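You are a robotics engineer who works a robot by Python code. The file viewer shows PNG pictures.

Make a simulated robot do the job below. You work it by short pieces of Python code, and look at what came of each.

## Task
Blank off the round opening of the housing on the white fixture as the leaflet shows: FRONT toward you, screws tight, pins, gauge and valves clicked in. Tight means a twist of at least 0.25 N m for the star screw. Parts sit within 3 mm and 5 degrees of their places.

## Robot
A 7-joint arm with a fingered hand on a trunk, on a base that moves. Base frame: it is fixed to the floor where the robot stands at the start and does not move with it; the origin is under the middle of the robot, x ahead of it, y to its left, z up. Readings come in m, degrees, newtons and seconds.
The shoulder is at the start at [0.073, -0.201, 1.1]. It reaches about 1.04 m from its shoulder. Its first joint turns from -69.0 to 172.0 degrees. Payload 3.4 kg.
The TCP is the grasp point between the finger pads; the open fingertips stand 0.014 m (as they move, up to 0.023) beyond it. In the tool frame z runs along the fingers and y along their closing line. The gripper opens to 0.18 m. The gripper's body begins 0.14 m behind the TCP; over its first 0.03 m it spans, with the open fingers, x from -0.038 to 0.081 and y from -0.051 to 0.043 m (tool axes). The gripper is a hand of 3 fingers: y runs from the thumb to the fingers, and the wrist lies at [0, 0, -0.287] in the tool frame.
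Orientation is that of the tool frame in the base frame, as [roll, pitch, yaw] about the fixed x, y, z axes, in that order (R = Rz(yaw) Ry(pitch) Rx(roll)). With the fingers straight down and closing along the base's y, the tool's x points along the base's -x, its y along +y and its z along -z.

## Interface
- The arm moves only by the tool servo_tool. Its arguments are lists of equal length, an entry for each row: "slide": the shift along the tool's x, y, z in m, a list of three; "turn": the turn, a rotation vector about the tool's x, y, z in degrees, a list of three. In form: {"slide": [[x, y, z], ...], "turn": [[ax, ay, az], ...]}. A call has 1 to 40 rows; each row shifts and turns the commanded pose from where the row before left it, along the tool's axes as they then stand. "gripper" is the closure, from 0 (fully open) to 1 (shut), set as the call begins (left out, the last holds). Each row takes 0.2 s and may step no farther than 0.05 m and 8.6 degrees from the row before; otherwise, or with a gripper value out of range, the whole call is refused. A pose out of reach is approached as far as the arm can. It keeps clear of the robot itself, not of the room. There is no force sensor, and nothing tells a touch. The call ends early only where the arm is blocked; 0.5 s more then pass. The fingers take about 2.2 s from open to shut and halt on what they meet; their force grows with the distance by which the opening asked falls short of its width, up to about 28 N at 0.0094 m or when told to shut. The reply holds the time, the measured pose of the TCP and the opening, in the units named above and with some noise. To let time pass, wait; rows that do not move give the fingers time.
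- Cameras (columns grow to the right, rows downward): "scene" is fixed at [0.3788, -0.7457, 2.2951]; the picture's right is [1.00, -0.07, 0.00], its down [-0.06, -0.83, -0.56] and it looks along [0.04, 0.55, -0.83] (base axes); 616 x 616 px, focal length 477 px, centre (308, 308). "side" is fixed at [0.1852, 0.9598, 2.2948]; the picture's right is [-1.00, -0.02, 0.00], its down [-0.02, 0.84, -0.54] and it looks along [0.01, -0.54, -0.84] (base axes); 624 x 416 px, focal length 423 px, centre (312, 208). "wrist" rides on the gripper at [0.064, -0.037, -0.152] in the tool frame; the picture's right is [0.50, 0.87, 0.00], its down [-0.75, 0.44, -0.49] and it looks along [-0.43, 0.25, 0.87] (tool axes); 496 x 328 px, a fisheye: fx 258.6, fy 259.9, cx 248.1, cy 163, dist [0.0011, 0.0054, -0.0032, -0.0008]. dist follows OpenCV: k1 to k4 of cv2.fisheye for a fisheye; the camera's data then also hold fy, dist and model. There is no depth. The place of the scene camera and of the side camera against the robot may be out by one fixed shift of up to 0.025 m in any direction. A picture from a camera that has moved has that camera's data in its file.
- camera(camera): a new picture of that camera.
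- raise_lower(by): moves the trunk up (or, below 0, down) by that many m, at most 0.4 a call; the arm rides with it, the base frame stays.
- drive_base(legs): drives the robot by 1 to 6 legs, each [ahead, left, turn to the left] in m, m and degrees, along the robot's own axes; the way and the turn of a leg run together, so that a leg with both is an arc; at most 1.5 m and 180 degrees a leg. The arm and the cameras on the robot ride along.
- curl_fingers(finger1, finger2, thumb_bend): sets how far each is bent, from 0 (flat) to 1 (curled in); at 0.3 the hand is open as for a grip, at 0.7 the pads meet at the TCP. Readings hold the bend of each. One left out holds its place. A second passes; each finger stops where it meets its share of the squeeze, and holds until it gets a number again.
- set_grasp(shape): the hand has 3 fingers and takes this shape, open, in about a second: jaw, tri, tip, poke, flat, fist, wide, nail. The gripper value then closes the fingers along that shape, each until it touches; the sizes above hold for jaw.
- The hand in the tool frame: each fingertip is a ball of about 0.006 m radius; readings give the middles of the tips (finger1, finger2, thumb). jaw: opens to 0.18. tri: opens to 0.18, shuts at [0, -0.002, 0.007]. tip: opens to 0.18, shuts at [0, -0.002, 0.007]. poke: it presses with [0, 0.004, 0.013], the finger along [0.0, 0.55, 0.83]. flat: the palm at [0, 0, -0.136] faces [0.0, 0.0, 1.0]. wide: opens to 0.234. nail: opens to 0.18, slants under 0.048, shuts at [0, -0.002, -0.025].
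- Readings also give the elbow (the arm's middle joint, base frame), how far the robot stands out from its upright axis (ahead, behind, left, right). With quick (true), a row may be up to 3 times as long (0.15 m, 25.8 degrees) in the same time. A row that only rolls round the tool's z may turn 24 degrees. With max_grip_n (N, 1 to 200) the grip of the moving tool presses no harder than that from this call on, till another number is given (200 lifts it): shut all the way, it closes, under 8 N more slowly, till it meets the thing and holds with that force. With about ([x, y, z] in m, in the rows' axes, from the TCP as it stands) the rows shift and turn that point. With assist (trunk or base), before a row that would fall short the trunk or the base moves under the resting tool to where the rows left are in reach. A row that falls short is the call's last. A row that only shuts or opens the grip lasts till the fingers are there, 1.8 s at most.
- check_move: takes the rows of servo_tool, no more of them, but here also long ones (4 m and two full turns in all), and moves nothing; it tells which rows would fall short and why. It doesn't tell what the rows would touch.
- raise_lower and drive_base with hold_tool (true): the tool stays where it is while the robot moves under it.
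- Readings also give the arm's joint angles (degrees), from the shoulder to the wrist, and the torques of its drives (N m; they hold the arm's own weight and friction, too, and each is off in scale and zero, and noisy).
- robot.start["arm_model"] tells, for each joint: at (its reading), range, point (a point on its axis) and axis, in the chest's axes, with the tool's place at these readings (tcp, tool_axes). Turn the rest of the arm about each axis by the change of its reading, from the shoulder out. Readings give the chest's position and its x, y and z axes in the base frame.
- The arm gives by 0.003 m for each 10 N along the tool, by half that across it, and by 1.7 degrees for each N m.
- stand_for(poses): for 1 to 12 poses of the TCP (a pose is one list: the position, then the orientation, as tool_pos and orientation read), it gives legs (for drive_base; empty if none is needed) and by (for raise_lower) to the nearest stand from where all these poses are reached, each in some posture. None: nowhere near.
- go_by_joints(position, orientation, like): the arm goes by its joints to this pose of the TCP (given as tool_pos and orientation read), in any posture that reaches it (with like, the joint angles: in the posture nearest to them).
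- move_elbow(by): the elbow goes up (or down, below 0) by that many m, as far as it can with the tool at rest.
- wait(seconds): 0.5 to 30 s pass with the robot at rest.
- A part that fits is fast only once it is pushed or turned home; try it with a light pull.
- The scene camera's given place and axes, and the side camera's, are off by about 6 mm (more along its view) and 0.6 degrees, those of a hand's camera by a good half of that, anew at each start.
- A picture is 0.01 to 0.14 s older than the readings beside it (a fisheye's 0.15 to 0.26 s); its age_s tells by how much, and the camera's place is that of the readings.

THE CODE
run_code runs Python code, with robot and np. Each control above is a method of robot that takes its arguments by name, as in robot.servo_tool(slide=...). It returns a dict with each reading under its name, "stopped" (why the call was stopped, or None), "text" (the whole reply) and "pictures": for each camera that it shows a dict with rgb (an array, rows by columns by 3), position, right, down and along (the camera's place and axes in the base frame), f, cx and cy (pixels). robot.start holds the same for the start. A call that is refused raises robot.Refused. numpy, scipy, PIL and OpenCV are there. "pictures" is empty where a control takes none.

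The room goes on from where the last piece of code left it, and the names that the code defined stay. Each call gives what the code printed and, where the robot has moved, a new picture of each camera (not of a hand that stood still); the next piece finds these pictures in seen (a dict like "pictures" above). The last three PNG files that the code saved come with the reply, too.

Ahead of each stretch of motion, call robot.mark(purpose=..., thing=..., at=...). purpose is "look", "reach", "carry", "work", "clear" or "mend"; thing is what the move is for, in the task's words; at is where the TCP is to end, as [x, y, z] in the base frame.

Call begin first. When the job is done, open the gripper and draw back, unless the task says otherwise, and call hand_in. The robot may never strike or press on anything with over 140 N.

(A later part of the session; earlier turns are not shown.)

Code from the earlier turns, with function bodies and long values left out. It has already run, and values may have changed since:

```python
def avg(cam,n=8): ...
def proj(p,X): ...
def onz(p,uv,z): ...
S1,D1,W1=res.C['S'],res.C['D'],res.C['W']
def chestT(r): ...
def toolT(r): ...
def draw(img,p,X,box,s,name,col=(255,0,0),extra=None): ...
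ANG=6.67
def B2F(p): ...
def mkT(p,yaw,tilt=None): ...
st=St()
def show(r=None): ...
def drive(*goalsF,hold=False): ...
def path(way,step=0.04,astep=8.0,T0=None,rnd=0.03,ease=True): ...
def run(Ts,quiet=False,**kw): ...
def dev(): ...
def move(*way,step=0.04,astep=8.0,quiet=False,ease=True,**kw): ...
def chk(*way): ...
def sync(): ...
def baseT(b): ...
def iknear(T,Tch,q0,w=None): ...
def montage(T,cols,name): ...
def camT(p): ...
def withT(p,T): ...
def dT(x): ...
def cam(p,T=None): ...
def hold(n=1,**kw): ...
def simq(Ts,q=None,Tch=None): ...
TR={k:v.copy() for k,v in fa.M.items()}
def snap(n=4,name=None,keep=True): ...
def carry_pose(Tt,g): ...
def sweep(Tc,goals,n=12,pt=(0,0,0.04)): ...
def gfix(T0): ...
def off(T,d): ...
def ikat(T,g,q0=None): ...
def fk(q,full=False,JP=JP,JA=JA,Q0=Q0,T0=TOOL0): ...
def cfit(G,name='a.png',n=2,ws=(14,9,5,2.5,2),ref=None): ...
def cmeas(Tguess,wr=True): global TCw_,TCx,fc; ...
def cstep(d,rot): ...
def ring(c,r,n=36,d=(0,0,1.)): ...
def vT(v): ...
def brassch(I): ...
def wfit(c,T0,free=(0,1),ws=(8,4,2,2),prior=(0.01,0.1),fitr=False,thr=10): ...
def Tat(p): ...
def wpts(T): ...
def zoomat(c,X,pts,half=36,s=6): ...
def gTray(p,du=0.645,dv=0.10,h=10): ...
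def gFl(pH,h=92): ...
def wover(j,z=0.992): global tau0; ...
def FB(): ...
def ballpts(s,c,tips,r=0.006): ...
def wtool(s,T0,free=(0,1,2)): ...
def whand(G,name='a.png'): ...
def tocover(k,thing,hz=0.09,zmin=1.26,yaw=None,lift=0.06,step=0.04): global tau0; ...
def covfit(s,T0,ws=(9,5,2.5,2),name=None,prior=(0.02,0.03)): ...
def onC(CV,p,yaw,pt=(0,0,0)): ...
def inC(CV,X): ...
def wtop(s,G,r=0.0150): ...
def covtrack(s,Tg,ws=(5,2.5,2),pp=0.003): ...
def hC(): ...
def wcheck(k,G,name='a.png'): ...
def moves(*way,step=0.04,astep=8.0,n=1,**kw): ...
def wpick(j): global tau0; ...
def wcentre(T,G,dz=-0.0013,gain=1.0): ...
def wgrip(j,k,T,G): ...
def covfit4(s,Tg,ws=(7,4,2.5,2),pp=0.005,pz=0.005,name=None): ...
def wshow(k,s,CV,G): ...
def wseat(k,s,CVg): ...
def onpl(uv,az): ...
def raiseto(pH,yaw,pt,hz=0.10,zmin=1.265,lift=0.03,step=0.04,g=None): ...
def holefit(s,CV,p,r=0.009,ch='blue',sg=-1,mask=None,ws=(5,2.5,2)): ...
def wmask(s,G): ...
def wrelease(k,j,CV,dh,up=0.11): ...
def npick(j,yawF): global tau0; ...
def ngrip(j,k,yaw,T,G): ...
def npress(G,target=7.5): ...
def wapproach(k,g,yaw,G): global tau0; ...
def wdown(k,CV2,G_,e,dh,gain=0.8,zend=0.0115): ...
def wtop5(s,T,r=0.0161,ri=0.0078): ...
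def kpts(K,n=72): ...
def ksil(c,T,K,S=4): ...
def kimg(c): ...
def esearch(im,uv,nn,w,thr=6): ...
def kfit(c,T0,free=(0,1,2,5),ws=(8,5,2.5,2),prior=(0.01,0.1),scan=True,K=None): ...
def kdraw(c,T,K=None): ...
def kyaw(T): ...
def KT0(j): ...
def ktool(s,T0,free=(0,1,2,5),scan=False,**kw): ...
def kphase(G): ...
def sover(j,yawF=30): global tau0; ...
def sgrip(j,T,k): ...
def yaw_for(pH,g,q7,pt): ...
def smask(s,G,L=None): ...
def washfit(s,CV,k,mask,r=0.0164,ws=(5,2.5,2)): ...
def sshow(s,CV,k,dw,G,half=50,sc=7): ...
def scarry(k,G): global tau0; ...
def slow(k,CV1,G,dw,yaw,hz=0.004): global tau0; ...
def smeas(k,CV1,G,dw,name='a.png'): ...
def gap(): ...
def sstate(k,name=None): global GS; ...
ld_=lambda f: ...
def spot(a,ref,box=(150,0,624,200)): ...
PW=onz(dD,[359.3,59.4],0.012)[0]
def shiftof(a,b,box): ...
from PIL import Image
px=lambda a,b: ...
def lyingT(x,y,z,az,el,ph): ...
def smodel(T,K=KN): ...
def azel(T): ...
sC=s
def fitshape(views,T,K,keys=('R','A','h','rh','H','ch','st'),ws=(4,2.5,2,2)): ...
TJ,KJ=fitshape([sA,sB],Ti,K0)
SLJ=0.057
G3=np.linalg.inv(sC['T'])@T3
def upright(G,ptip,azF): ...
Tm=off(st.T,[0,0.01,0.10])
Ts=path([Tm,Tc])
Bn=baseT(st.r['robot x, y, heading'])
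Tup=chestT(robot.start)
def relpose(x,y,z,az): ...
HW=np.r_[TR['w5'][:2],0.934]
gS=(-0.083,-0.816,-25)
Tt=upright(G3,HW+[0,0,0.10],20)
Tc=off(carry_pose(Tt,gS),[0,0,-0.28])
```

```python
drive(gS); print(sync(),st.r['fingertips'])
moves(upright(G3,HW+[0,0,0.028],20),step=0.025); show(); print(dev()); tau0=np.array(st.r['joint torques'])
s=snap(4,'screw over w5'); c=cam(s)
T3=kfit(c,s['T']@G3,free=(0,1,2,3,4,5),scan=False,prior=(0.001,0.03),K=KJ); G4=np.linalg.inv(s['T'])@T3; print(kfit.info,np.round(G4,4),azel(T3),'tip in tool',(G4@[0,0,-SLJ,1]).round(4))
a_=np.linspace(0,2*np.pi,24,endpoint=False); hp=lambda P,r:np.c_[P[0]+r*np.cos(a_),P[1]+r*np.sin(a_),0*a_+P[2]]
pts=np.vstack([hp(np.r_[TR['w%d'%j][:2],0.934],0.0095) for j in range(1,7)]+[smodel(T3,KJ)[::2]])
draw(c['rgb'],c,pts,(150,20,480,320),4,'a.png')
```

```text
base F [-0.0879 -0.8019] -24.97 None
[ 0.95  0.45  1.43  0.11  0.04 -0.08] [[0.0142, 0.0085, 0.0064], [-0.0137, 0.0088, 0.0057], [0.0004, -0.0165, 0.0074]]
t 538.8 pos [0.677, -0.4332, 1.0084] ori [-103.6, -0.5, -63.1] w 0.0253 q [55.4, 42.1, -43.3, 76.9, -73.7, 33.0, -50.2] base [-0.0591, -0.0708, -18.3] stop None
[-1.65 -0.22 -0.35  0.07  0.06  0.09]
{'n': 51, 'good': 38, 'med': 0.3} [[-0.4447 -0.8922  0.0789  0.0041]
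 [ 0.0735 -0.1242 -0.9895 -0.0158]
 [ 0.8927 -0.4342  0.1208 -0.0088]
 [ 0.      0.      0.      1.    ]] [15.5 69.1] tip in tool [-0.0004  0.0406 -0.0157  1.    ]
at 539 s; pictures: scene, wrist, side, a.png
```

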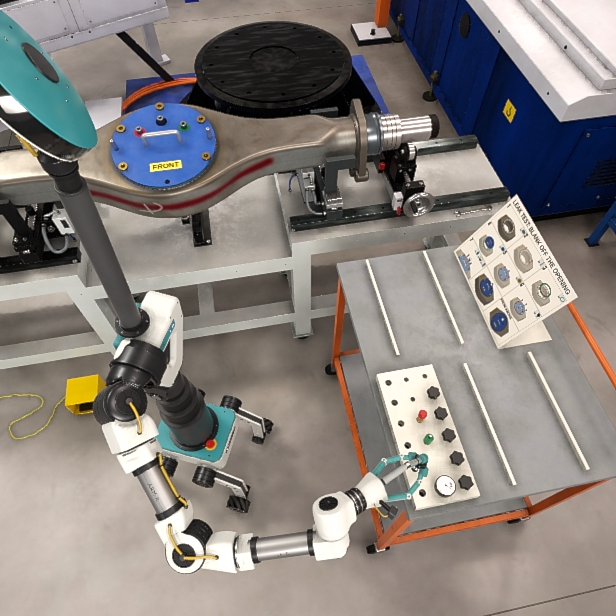

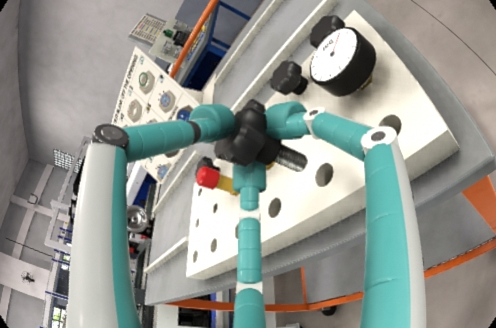

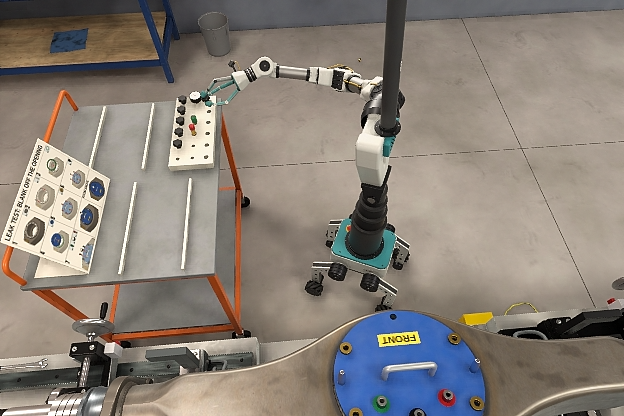

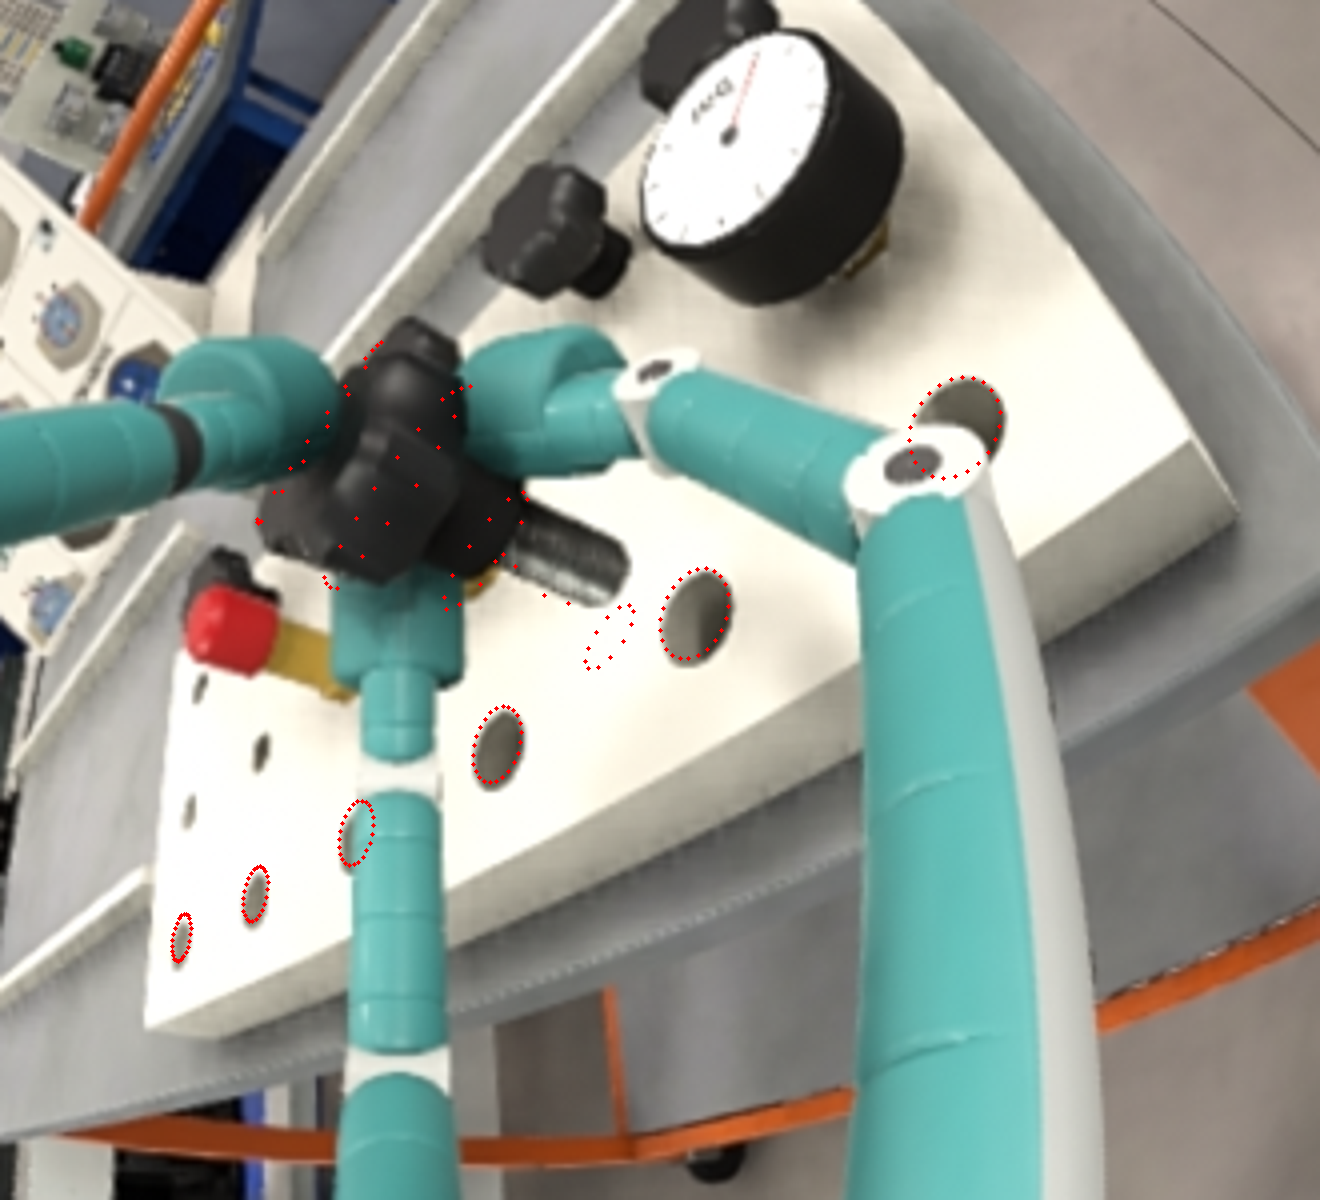

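```python
sD=s
Xc=(s['T']@[0,0.012,0.004,1])[:3]
sc0=dict(seen['wrist']); 
montage([zoomat(cam(sC),(sC['T']@[0,0.012,0.004,1])[:3],None,55,8),zoomat(c,Xc,None,55,8),zoomat(c,Xc,smodel(s['T']@G3,KJ),55,8),zoomat(c,Xc,None,55,8)],2,'a.png')
uv=proj(c,Xc)[0]; print(uv,int(uv[0]-55),int(uv[1]-55))
```

```text
[263.739  145.1385] 208 90
at 539 s; pictures: a.png
```

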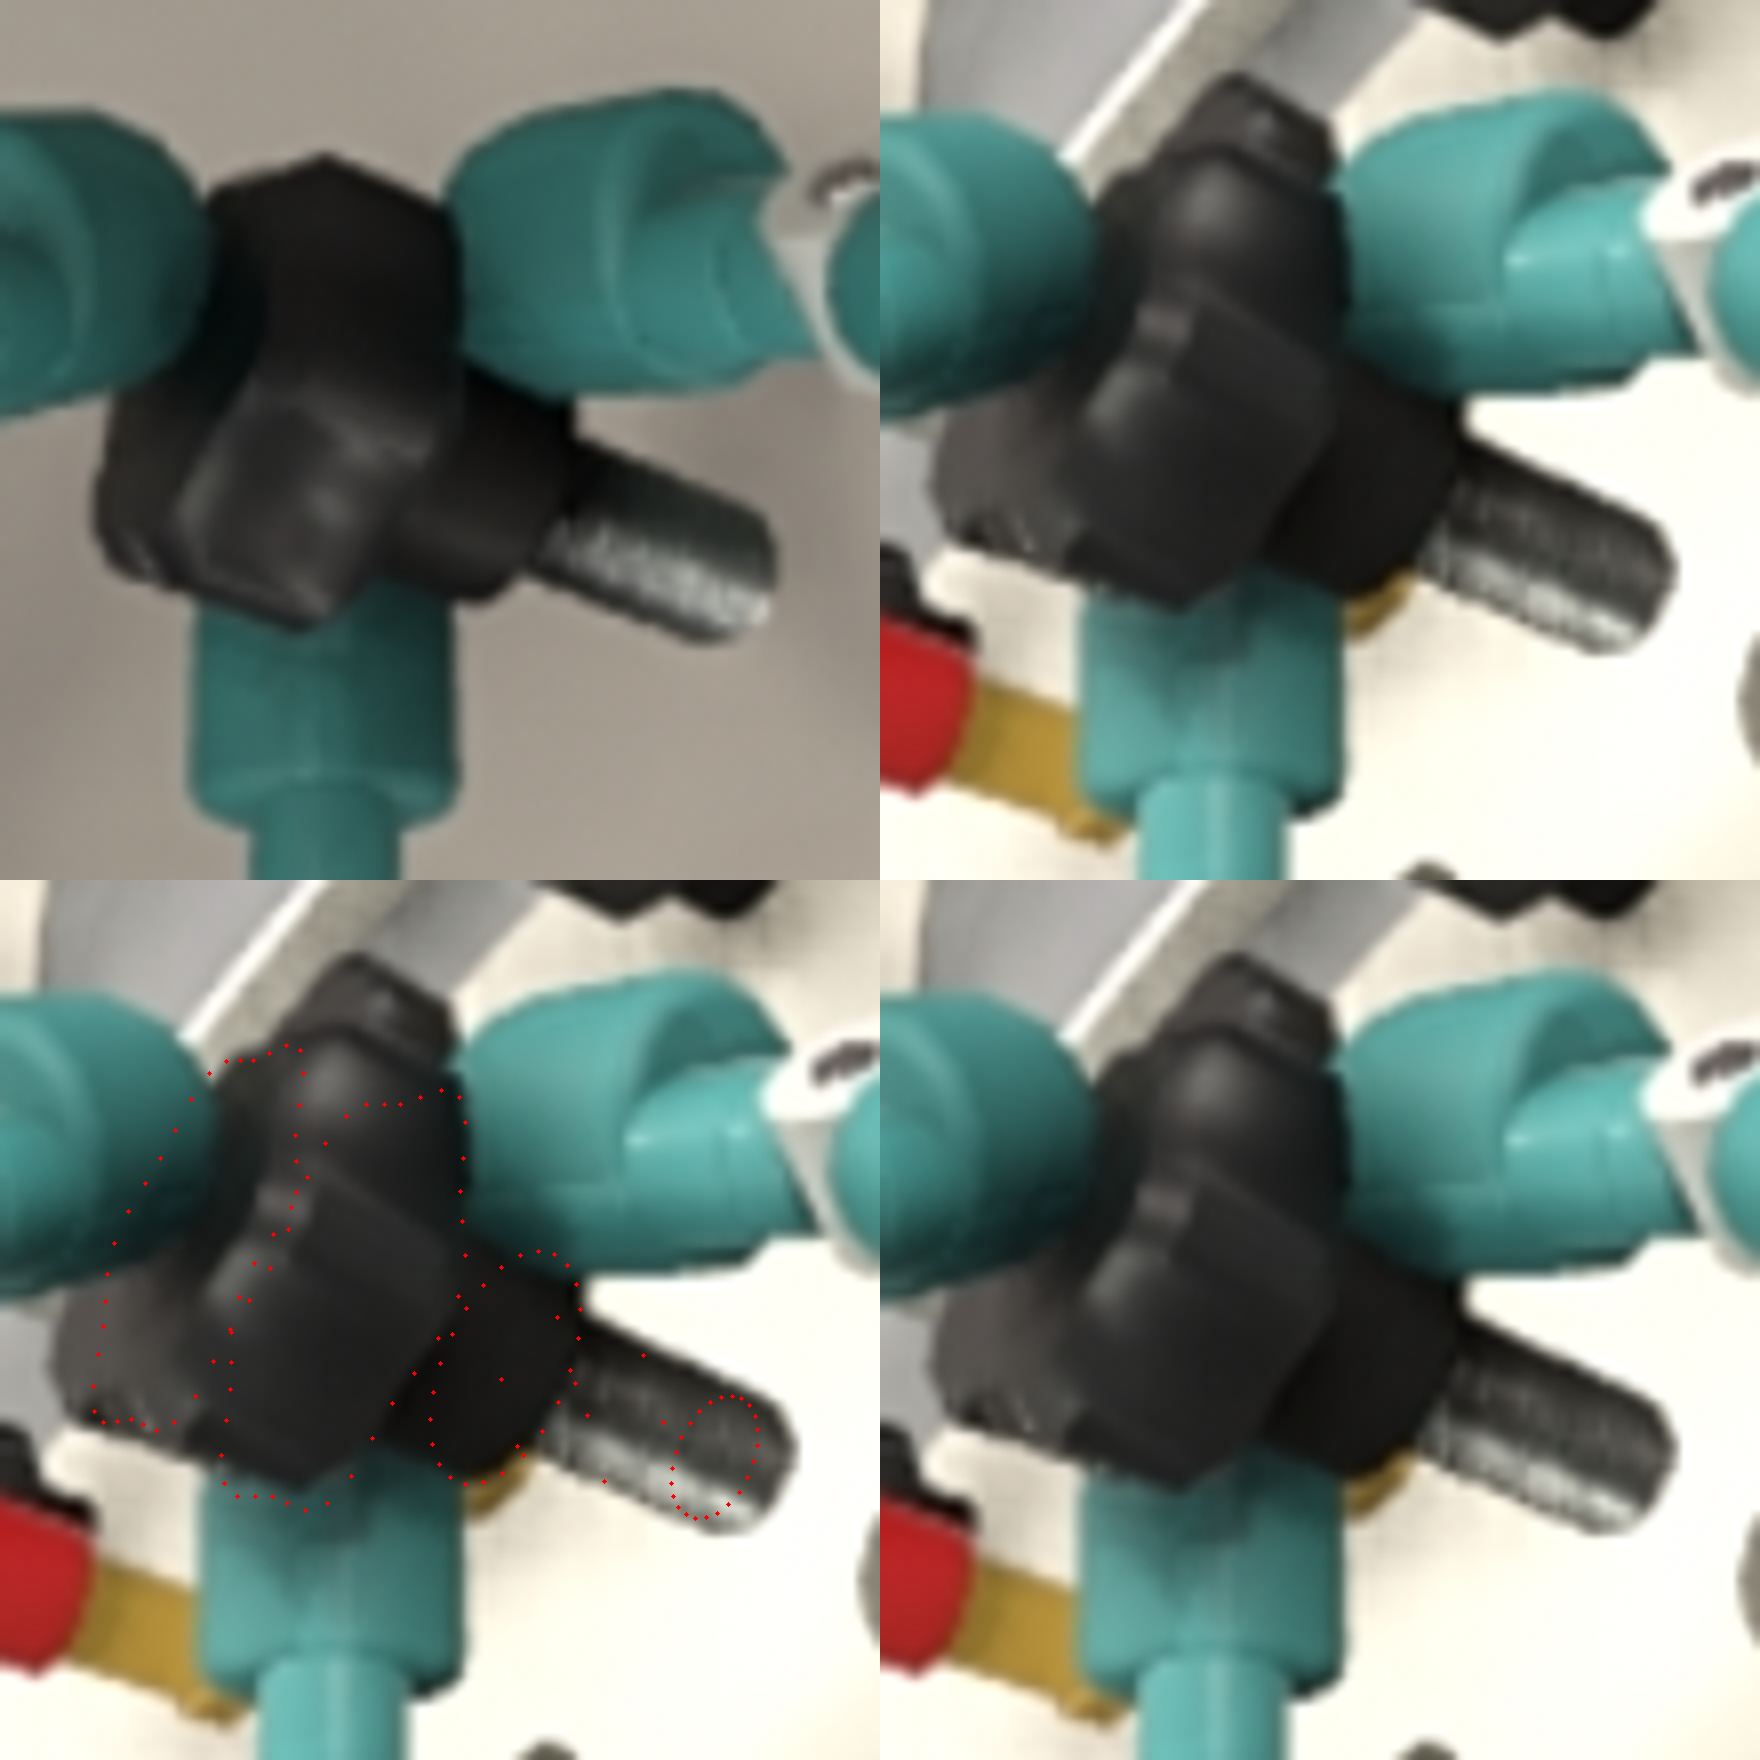

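```python
tipT=np.array([-0.0015,0.0455,0.0100])
def attip(dz,dxy=(0,0)):
    T=st.T.copy(); T[:3,3]=HW+np.array([dxy[0],dxy[1],dz])-T[:3,:3]@tipT; return T
# hole offset seen in the picture
Xh=onz(c,[150+(696+.5)/4-.5,20+(617+.5)/4-.5],0.934)[0]; print('hole seen - map',(Xh-HW).round(4)); dxy=(Xh-HW)[:2]*0.7
run([attip(z,dxy) for z in (0.018,0.009,0.003,0.003)],quiet=True); print(dev(),FB().round(1),st.r['fingertips'])
s=snap(3,'screw at w5'); c=cam(s); Xc=(s['T']@[0,0.03,0.004,1])[:3]
Image.fromarray(zoomat(c,Xc,np.vstack([hp(HW,0.0095),hp((s['T']@np.r_[tipT,1])[:3],0.006)]),60,8)).save('a.png')
```

```text
hole seen - map [-0.0012 -0.0006  0.    ]
[-0.84 -0.1  -0.49  0.07  0.06  0.19] [ 1.2 -0.3 -0.2] [[0.0142, 0.0085, 0.0064], [-0.0137, 0.0088, 0.0057], [-0.0006, -0.0158, 0.0061]]
at 541 s; pictures: scene, wrist, side, a.png
```

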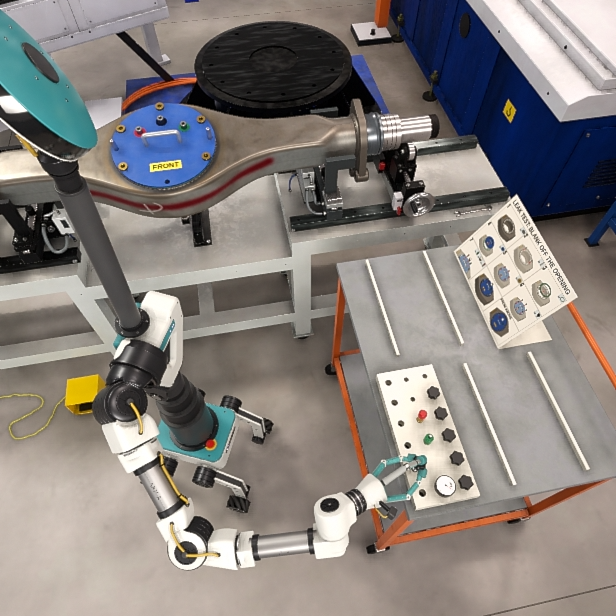

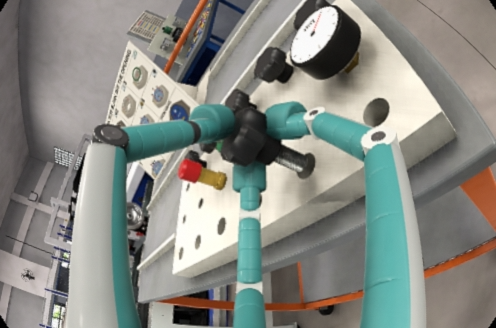

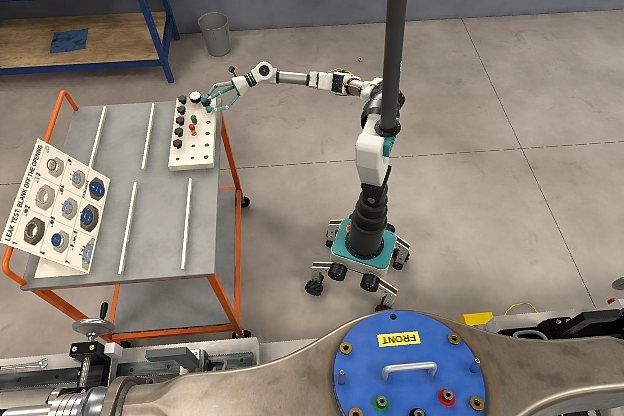

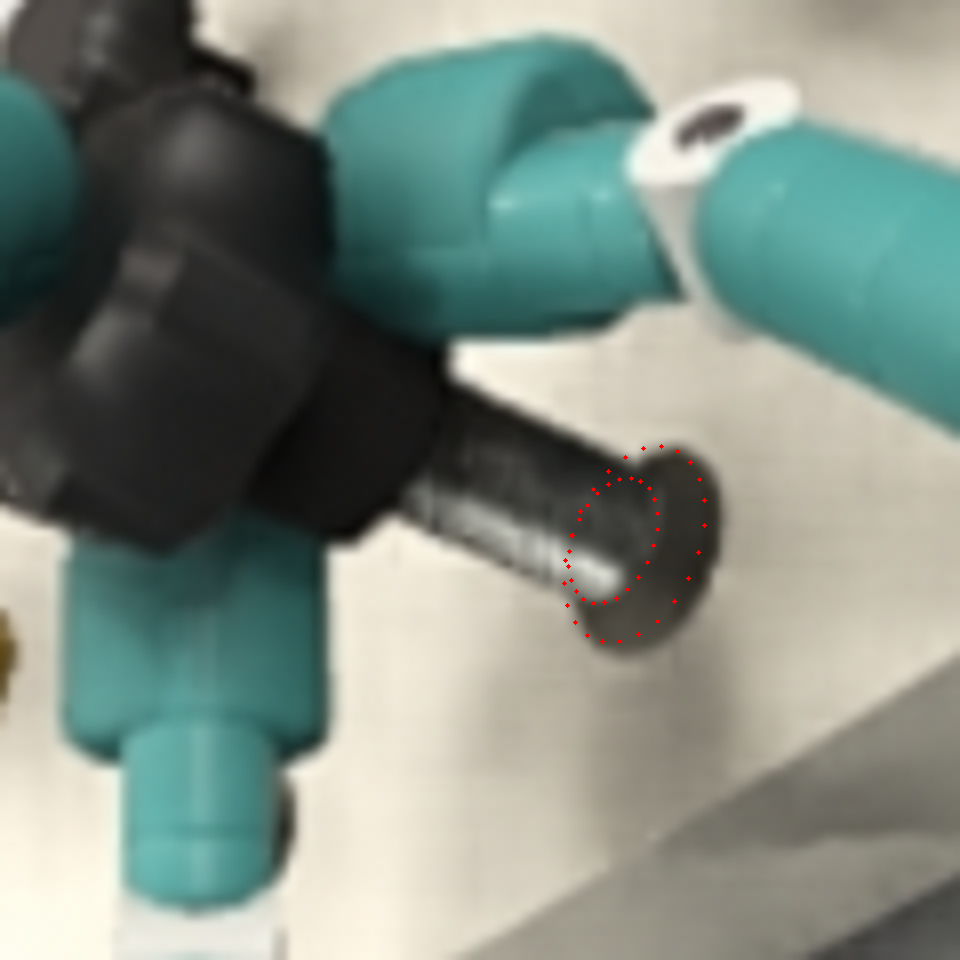

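```python
tau0=np.array(st.r['joint torques']); dxy=dxy+np.array([-0.0005,0])
for zs in ((-0.002,-0.006),(-0.011,-0.015),(-0.019,-0.019)):
    run([attip(z,dxy) for z in zs],quiet=True); F_=FB(); print(zs,dev(),F_.round(1),st.r['fingertips'])
    if F_[2]>4.5: break
s=snap(3,'screw in w5'); c=cam(s); Xc=(s['T']@[0,0.015,0.004,1])[:3]
Image.fromarray(zoomat(c,Xc,np.vstack([hp(HW,0.0095)]),70,7)).save('a.png')
```

```text
(-0.002, -0.006) [ 0.66 -0.3   0.91  0.07  0.06  0.09] [-2.5 -0.5  0.5] [[0.0142, 0.0085, 0.0064], [-0.0137, 0.0088, 0.0057], [-0.0006, -0.0158, 0.0061]]
(-0.011, -0.015) [0.46 0.1  0.61 0.16 0.1  0.09] [-2.  -1.   0.5] [[0.0142, 0.0085, 0.0064], [-0.0137, 0.0088, 0.0057], [-0.0006, -0.0158, 0.0061]]
(-0.019, -0.019) [ 1.66  0.9  -0.09  0.07  0.06  0.09] [-1.4 -0.4  0.7] [[0.0142, 0.0085, 0.0064], [-0.0137, 0.0088, 0.0057], [-0.0006, -0.0158, 0.0061]]
at 545 s; pictures: scene, wrist, side, a.png
```

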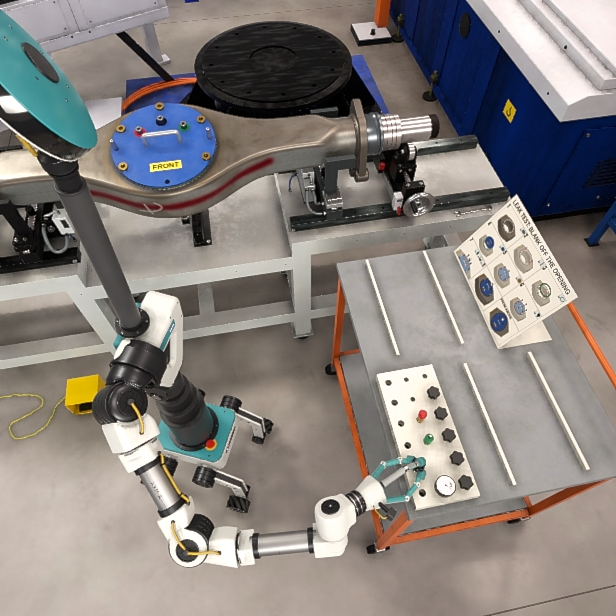

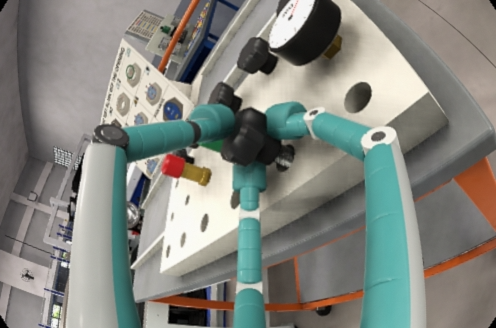

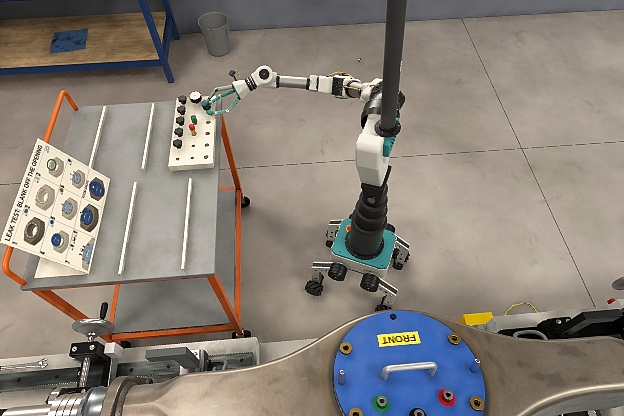

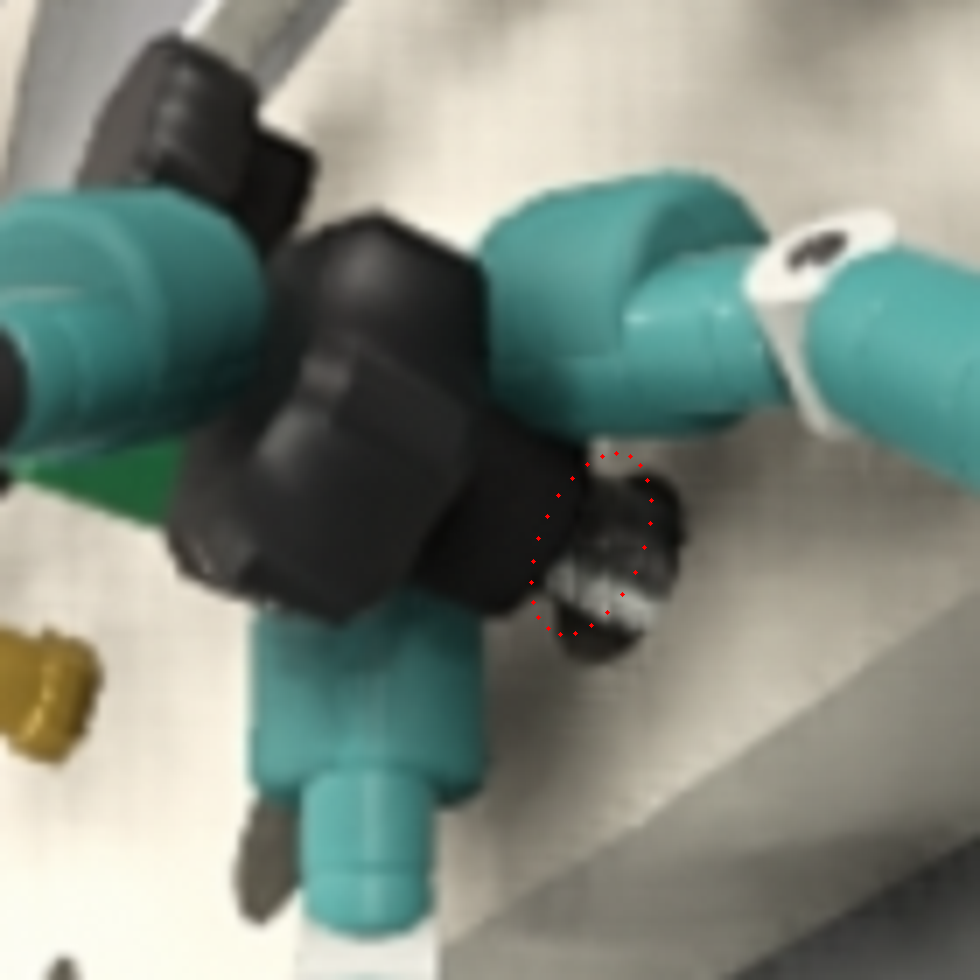

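```python
robot.mark(purpose='clear',thing='star screw in the tray',at=(st.T@[0,0,-0.10,1])[:3].round(3).tolist())
hold(2,gripper=0.67,quiet=True); print(st.r['fingertips'],FB().round(1))
s=snap(2,'released'); c=cam(s); im1=zoomat(c,Xc,None,70,6)
Image.fromarray(im1).save('a.png')
```

```text
[[0.0308, 0.0175, 0.0064], [-0.0316, 0.0192, 0.0077], [0.0005, -0.0356, 0.0071]] [-1.8 -0.5  1.3]
at 546 s; pictures: scene, wrist, side, a.png
```

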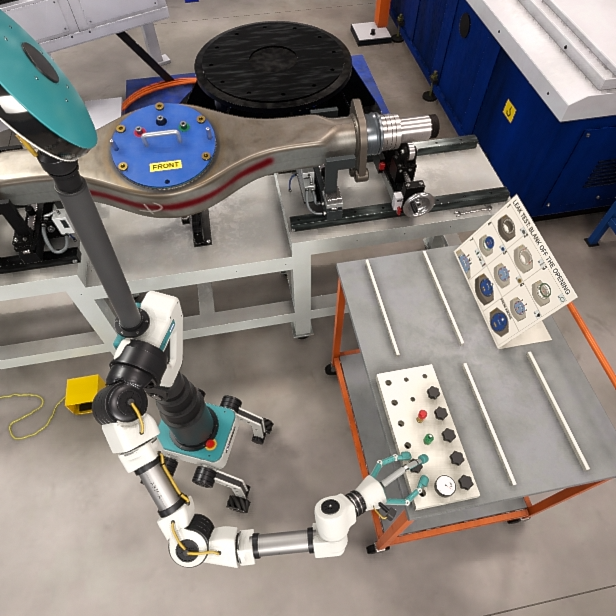

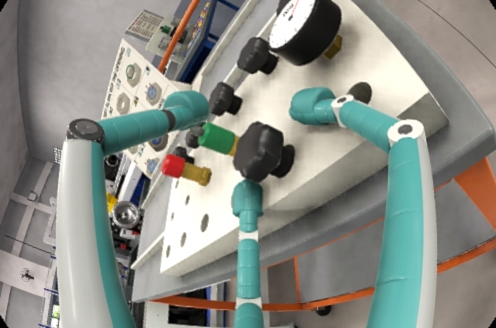

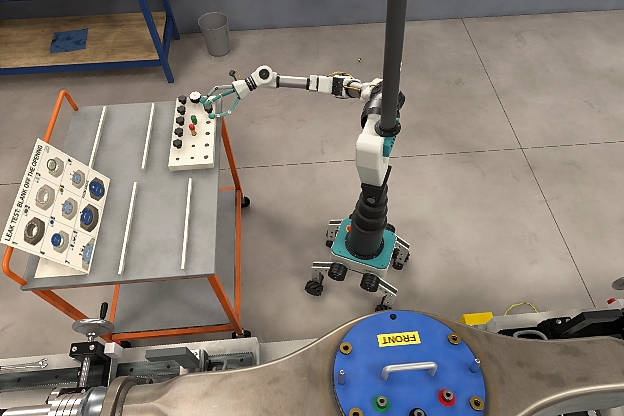

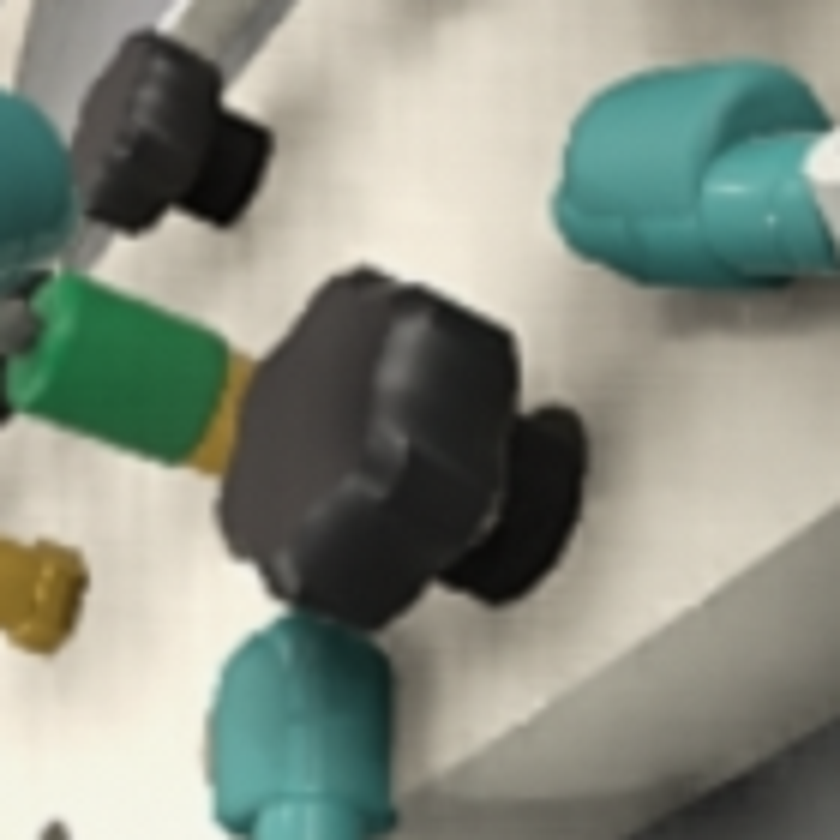

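```python
Ti=Tat(HW+[0,0,0.031]); T5=None
for a0 in (0,20,40):
    T=kfit(c,Ti@dT([0,0,0,0,0,np.radians(a0)]),free=(0,1,2,3,4,5),scan=False,prior=(0.003,0.1),K=KJ)
    if T is not None: print(kfit.info,((T[:3,3]-HW)*1000).round(1),azel(T),np.degrees(np.arctan2(T[1,0],T[0,0])).round(1)); T5=T
b=avg('side',12); cD=withT(b,camT(D1)) if isinstance(D1,dict) else b
print(type(D1),proj(cD,PW))
montage([zoomat(c,Xc,smodel(T5,KJ),60,6),zoomat(cD,PW,None,12,30)],2,'a.png')
```

```text
{'n': 101, 'good': 92, 'med': 0.12} [-3.1  1.7 26.3] [-65.9  87.1] -12.6
{'n': 101, 'good': 88, 'med': 0.16} [-3.2  1.7 26.4] [-67.5  87.1] 47.2
{'n': 102, 'good': 92, 'med': 0.12} [-3.1  1.7 26.4] [-64.9  87.1] 47.4
<class 'dict'> [[359.3  59.4]]
at 546 s; pictures: a.png
```

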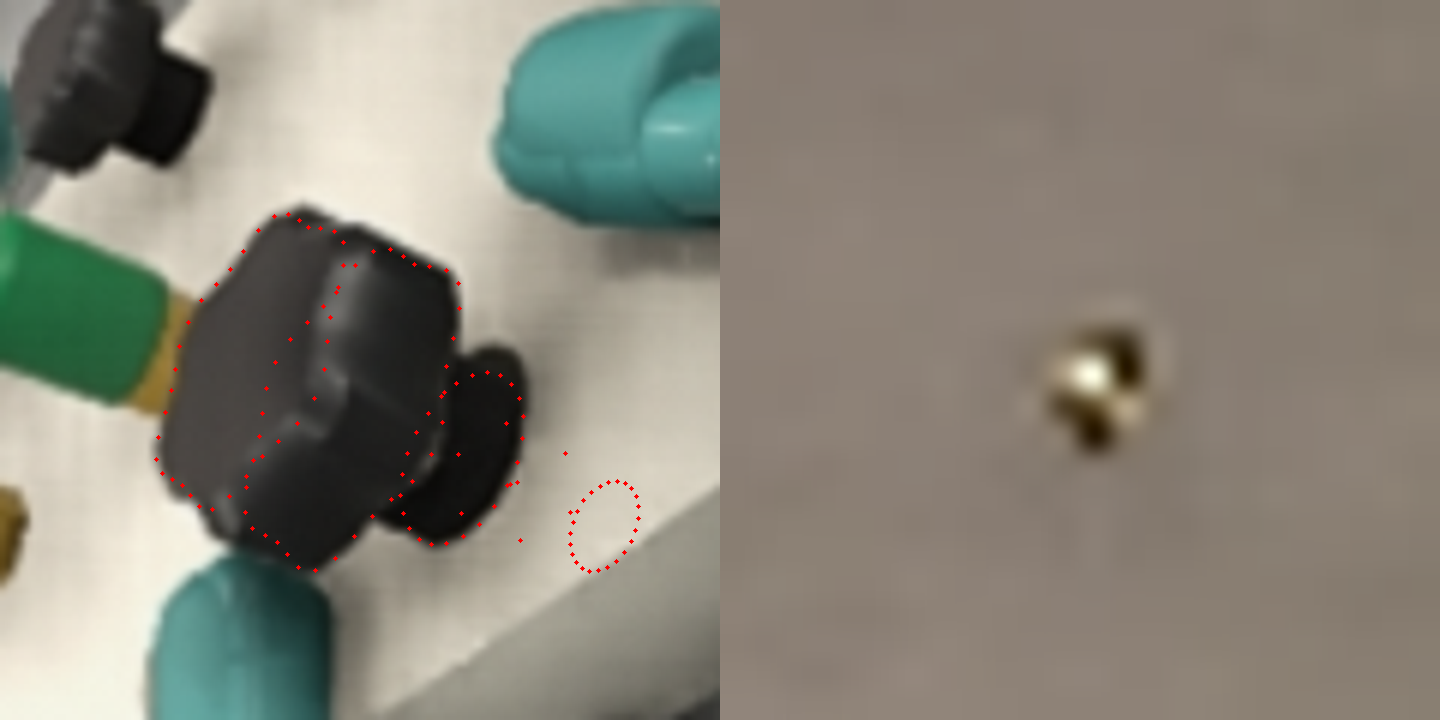

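```python
TR['s1b']=np.r_[T5[:2,3],0.96]; PH1=47.3
Bn=baseT(st.r['robot x, y, heading']); hb=st.r['robot x, y, heading'][2]
Ta=off(st.T@Tat([0,0,-0.03]),[0,0,0.03]); Tb=off(st.T@Tat([0,0,-0.10]),[0,0,0.04]); Tc=mkT((Bn@[0.55,-0.2,0.80,1])[:3],hb-45)
Tb2=Tb.copy(); 
Q=simq(path([Ta,Tb,Tc])); print(Q[::2].round(2)); print(np.round([B2F(T[:3,3]) for T in path([Ta,Tb,Tc])],2)[::2])
gW=(-0.18,-2.19,-90); print(np.round(sweep(Tc,[gW],8,pt=(0,0,0)),2))
```

```text
[[  51.     41.49  -41.71   76.65  -72.03   31.75  -55.09    0.     -0.02   -1.32    0.98]
 [  48.58   51.27  -38.77   86.24  -69.94   33.1   -50.31    0.     -0.07   -1.35    1.  ]
 [  51.95   59.59  -43.14   92.71  -77.31   38.67  -37.      0.     -0.11   -1.37    1.04]
 [  59.31   61.5   -49.33   96.46  -88.94   51.82  -22.44    0.     -0.11   -1.38    1.07]
 [  65.27   59.31  -54.78   98.17  -96.57   66.72  -13.4     0.     -0.08   -1.38    1.08]
 [  69.51   54.6   -60.7    97.62 -101.68   80.72   -7.35    0.     -0.05   -1.37    1.08]
 [  71.72   48.32  -67.15   94.57 -105.18   92.72   -3.02    0.     -0.01   -1.36    1.07]]
[[ 0.6  -1.25  0.97]
 [ 0.54 -1.27  1.02]
 [ 0.49 -1.27  0.99]
 [ 0.45 -1.26  0.95]
 [ 0.41 -1.24  0.9 ]
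 [ 0.37 -1.23  0.86]
 [ 0.33 -1.22  0.81]]
[[ 0.34 -1.44  0.8  -0.61  0.35 -0.38]
 [ 0.32 -1.66  0.8  -0.77  0.41 -0.33]
 [ 0.27 -1.87  0.8  -0.95  0.43 -0.3 ]
 [ 0.2  -2.08  0.8  -1.14  0.43 -0.29]
 [ 0.09 -2.27  0.8  -1.34  0.39 -0.3 ]
 [-0.05 -2.45  0.8  -1.54  0.31 -0.33]
 [-0.2  -2.61  0.8  -1.73  0.21 -0.37]
 [-0.38 -2.74  0.8  -1.92  0.07 -0.44]]
at 546 s; pictures: none, as the robot has not moved
```

```python
move(Ta,Tb,Tc,step=0.045,astep=8,quiet=True,gripper=0.6); show()
robot.mark(purpose='mend',thing='washer that fell to the floor',at=[-0.13,-2.0,0.02])
drive(gW)
r=robot.raise_lower(by=max(-0.4,st.r['trunk travel left (down, up)'][0])); st.r=r; st.T=toolT(r); print(r['text']); print(sync())
s=snap(4,'washer hi'); c=cam(s); Image.fromarray(zoomat(c,PW,PW[None],30,14)).save('a.png')
```

```text
t 550.2 pos [0.3997, -0.4333, 0.8] ori [180.0, -0.2, -63.2] w 0.0721 q [72.4, 47.5, -69.1, 94.2, -105.4, 94.6, -1.9] base [-0.0591, -0.0708, -18.3] stop None
base F [-0.1611 -2.1994] -88.37 None
time_s: 561.3
tool_pos: [-0.0917, -2.0387, 0.5224]
orientation: [-180.0, -0.1, -126.7]
grip_width: 0.0721
shape: jaw
bend: [0.54, 0.54, 0.54]
fingertips: [[0.0361, 0.0205, 0.0068], [-0.0368, 0.0206, 0.0074], [0.0, -0.0419, 0.0075]]
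joint angles: [81.8, 55.2, -50.2, 120.8, -108.6, 104.0, 10.0]
joint torques: [16.55, 8.99, 9.22, 2.46, 0.52, 0.0, 0.03]
elbow: [-0.4148, -1.9072, 0.7399]
trunk travel left (down, up): [0.0, 0.542]
robot x, y, heading: [0.0307, -1.4672, -81.7]
stands out: [0.656, 0.281, 0.261, 0.59]
chest position: [0.0494, -1.6371, 0.8926]
chest axes: [[0.1198, -0.8197, -0.5601], [0.9899, 0.1414, 0.0048], [0.0753, -0.5551, 0.8284]]
[ 0.62  0.24  0.21  0.01 -0.07  0.03]
at 561 s; pictures: scene, wrist, side, a.png
```

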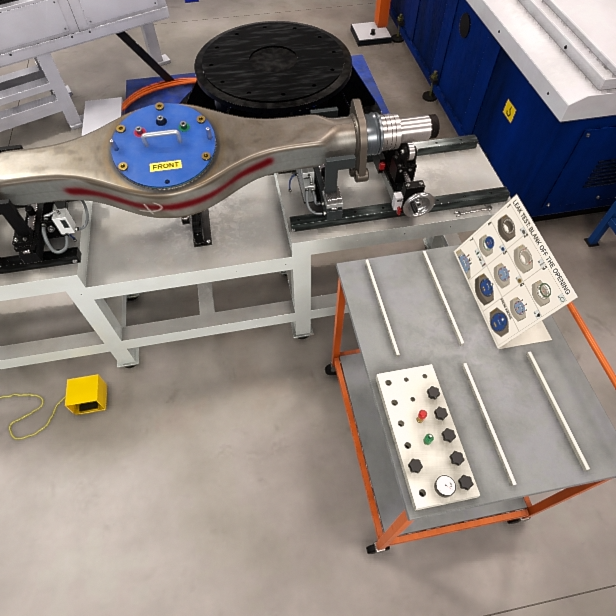

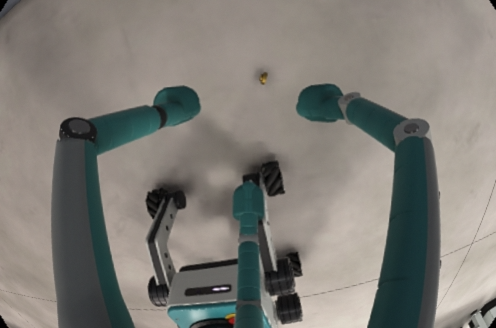

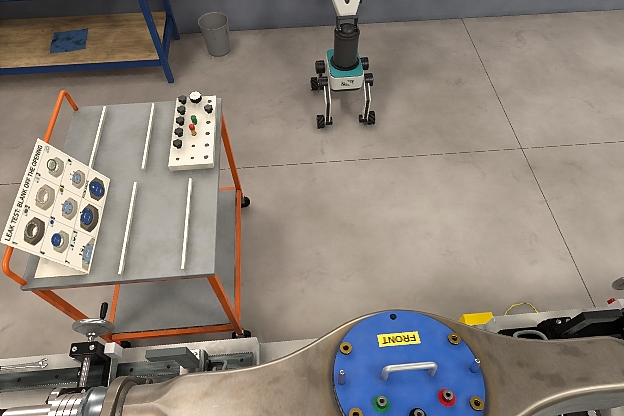

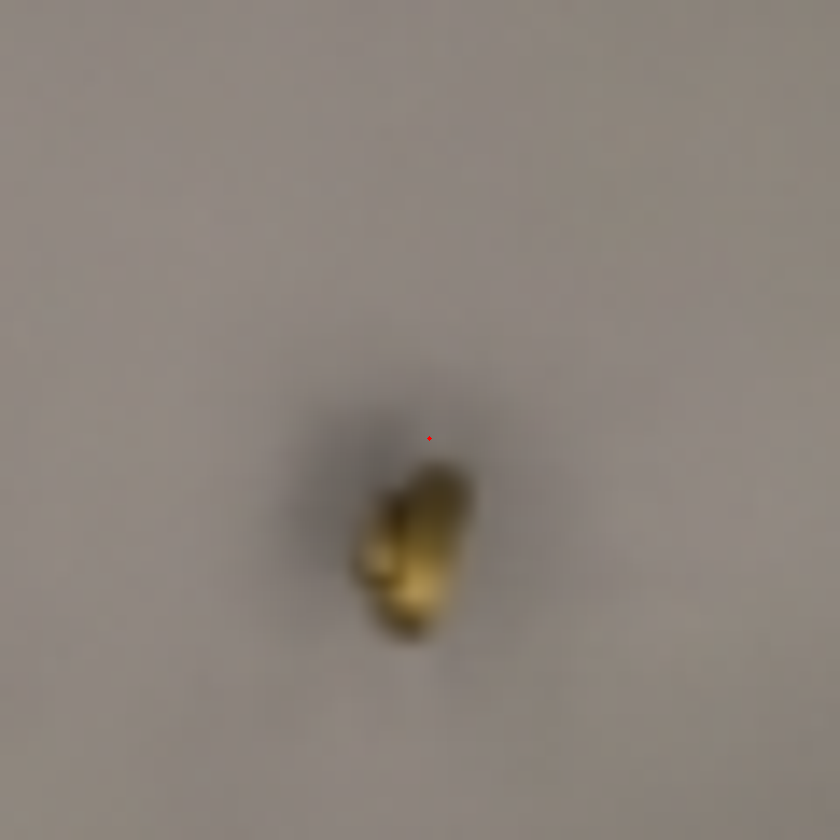

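```python
uv=proj(c,PW)[0]; x0=int(uv[0]-30); y0=int(uv[1]-30); px=lambda a,b:np.array([(a+.5)/14-.5+x0,(b+.5)/14-.5+y0])
pw=onz(c,px(425,550),0.016)[0]; e1=onz(c,px(442,465),0.016)[0]; e2=onz(c,px(408,638),0.016)[0]; dd=e1-e2; azp=np.degrees(np.arctan2(dd[1],dd[0]))-90
print(pw,np.linalg.norm(dd),azp)
azp=azp if np.cos(np.radians(azp-157))>0 else azp+180
dp=np.array([np.cos(np.radians(azp)),np.sin(np.radians(azp)),0]); yw=azp+30
pt=pw-0.02*dp
t=chk(mkT([pt[0],pt[1],0.2],yw),mkT([pt[0],pt[1],-0.02],yw))
if 'every row' in t:
    st.r=robot.set_grasp(shape='nail')
    moves(mkT([pt[0],pt[1],0.2],yw),mkT([pt[0],pt[1],0.075],yw),gripper=0.6); show(); print(dev(),st.r['fingertips']); tau0=np.array(st.r['joint torques'])
    s=snap(4,'washer mid'); c=cam(s); Image.fromarray(zoomat(c,pw,pw[None],45,10)).save('a.png')
```

```text
[-0.1268 -1.979   0.016 ] 0.03300513083665774 -196.66490472153794
every row is in reach
fingertips at the last pose, as now bent (base frame): [[-0.148, -1.973, -0.027], [-0.076, -1.956, -0.027], [-0.098, -2.026, -0.027]]
t 566.3 pos [-0.107, -1.9834, 0.0744] ori [179.9, -0.1, -166.7] w 0.0719 q [50.1, 37.4, -59.3, 74.9, -140.3, 57.1, 31.6] base [0.0307, -1.4671, -81.7] stop None
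[ 0.66  1.37 -0.6   0.07  0.12 -0.04] [[0.0374, 0.0208, 0.0068], [-0.0358, 0.0203, 0.0074], [0.0001, -0.042, 0.0072]]
at 566 s; pictures: scene, wrist, side, a.png
```

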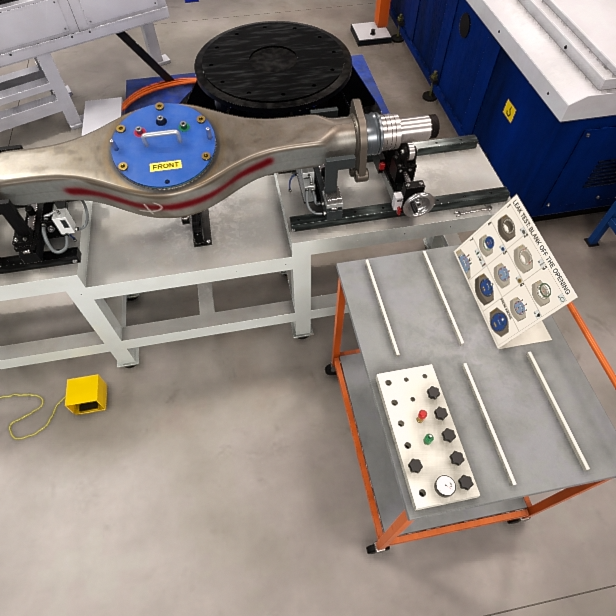

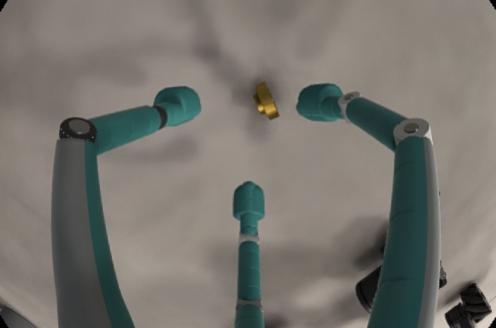

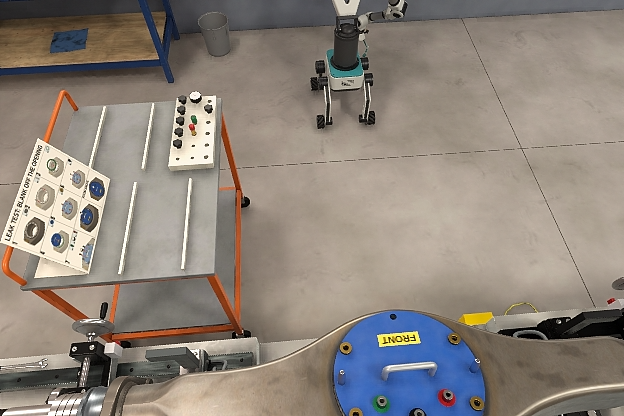

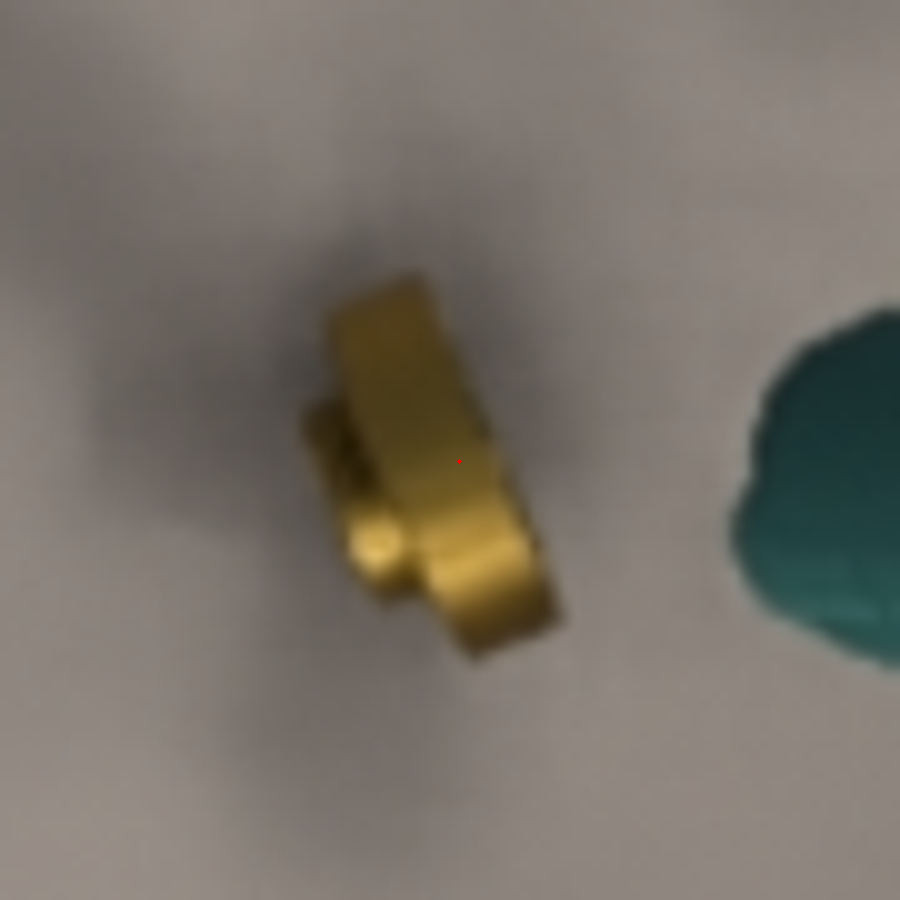

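```python
uv=proj(c,pw)[0]; x0=int(uv[0]-45); y0=int(uv[1]-45); px=lambda a,b:np.array([(a+.5)/10-.5+x0,(b+.5)/10-.5+y0])
C4=np.array([onz(c,px(*p_),0.016)[0] for p_ in [(418,271),(564,622),(327,314),(475,661)]]); print(C4, np.linalg.norm(C4[0]-C4[1]),np.linalg.norm(C4[2]-C4[3]),np.linalg.norm(C4[0]-C4[2]),np.linalg.norm(C4[1]-C4[3]))
pw=C4.mean(0); dd=C4[0]+C4[2]-C4[1]-C4[3]; azp=np.degrees(np.arctan2(dd[1],dd[0]))-90; azp=azp if np.cos(np.radians(azp-157))>0 else azp+180; print(pw,azp%360)
dp=np.array([np.cos(np.radians(azp)),np.sin(np.radians(azp)),0])
def wT(p,zax):
    x=np.cross([0,0,1.],zax); x/=np.linalg.norm(x); T=np.eye(4); T[:3,:3]=np.c_[x,np.cross(zax,x),zax]; T[:3,3]=p; return T
def wpts2(T): 
    P=np.vstack([ring([0,0,0],0.016,24),ring([0,0,-0.008],0.016,24),ring([0,0,-0.013],0.0087,16)]); return P@T[:3,:3].T+T[:3,3]
Tw=wT(pw+0.004*dp,dp); Image.fromarray(zoomat(c,pw,wpts2(Tw),45,10)).save('a.png')
```

```text
[[-0.1361 -1.993   0.016 ]
 [-0.1229 -1.9624  0.016 ]
 [-0.1283 -1.9959  0.016 ]
 [-0.1151 -1.9654  0.016 ]] 0.0333418200902991 0.033230021823716316 0.00830831470937908 0.008442446036723566
[-0.1256 -1.9791  0.016 ] 156.55203536401717
at 566 s; pictures: a.png
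```

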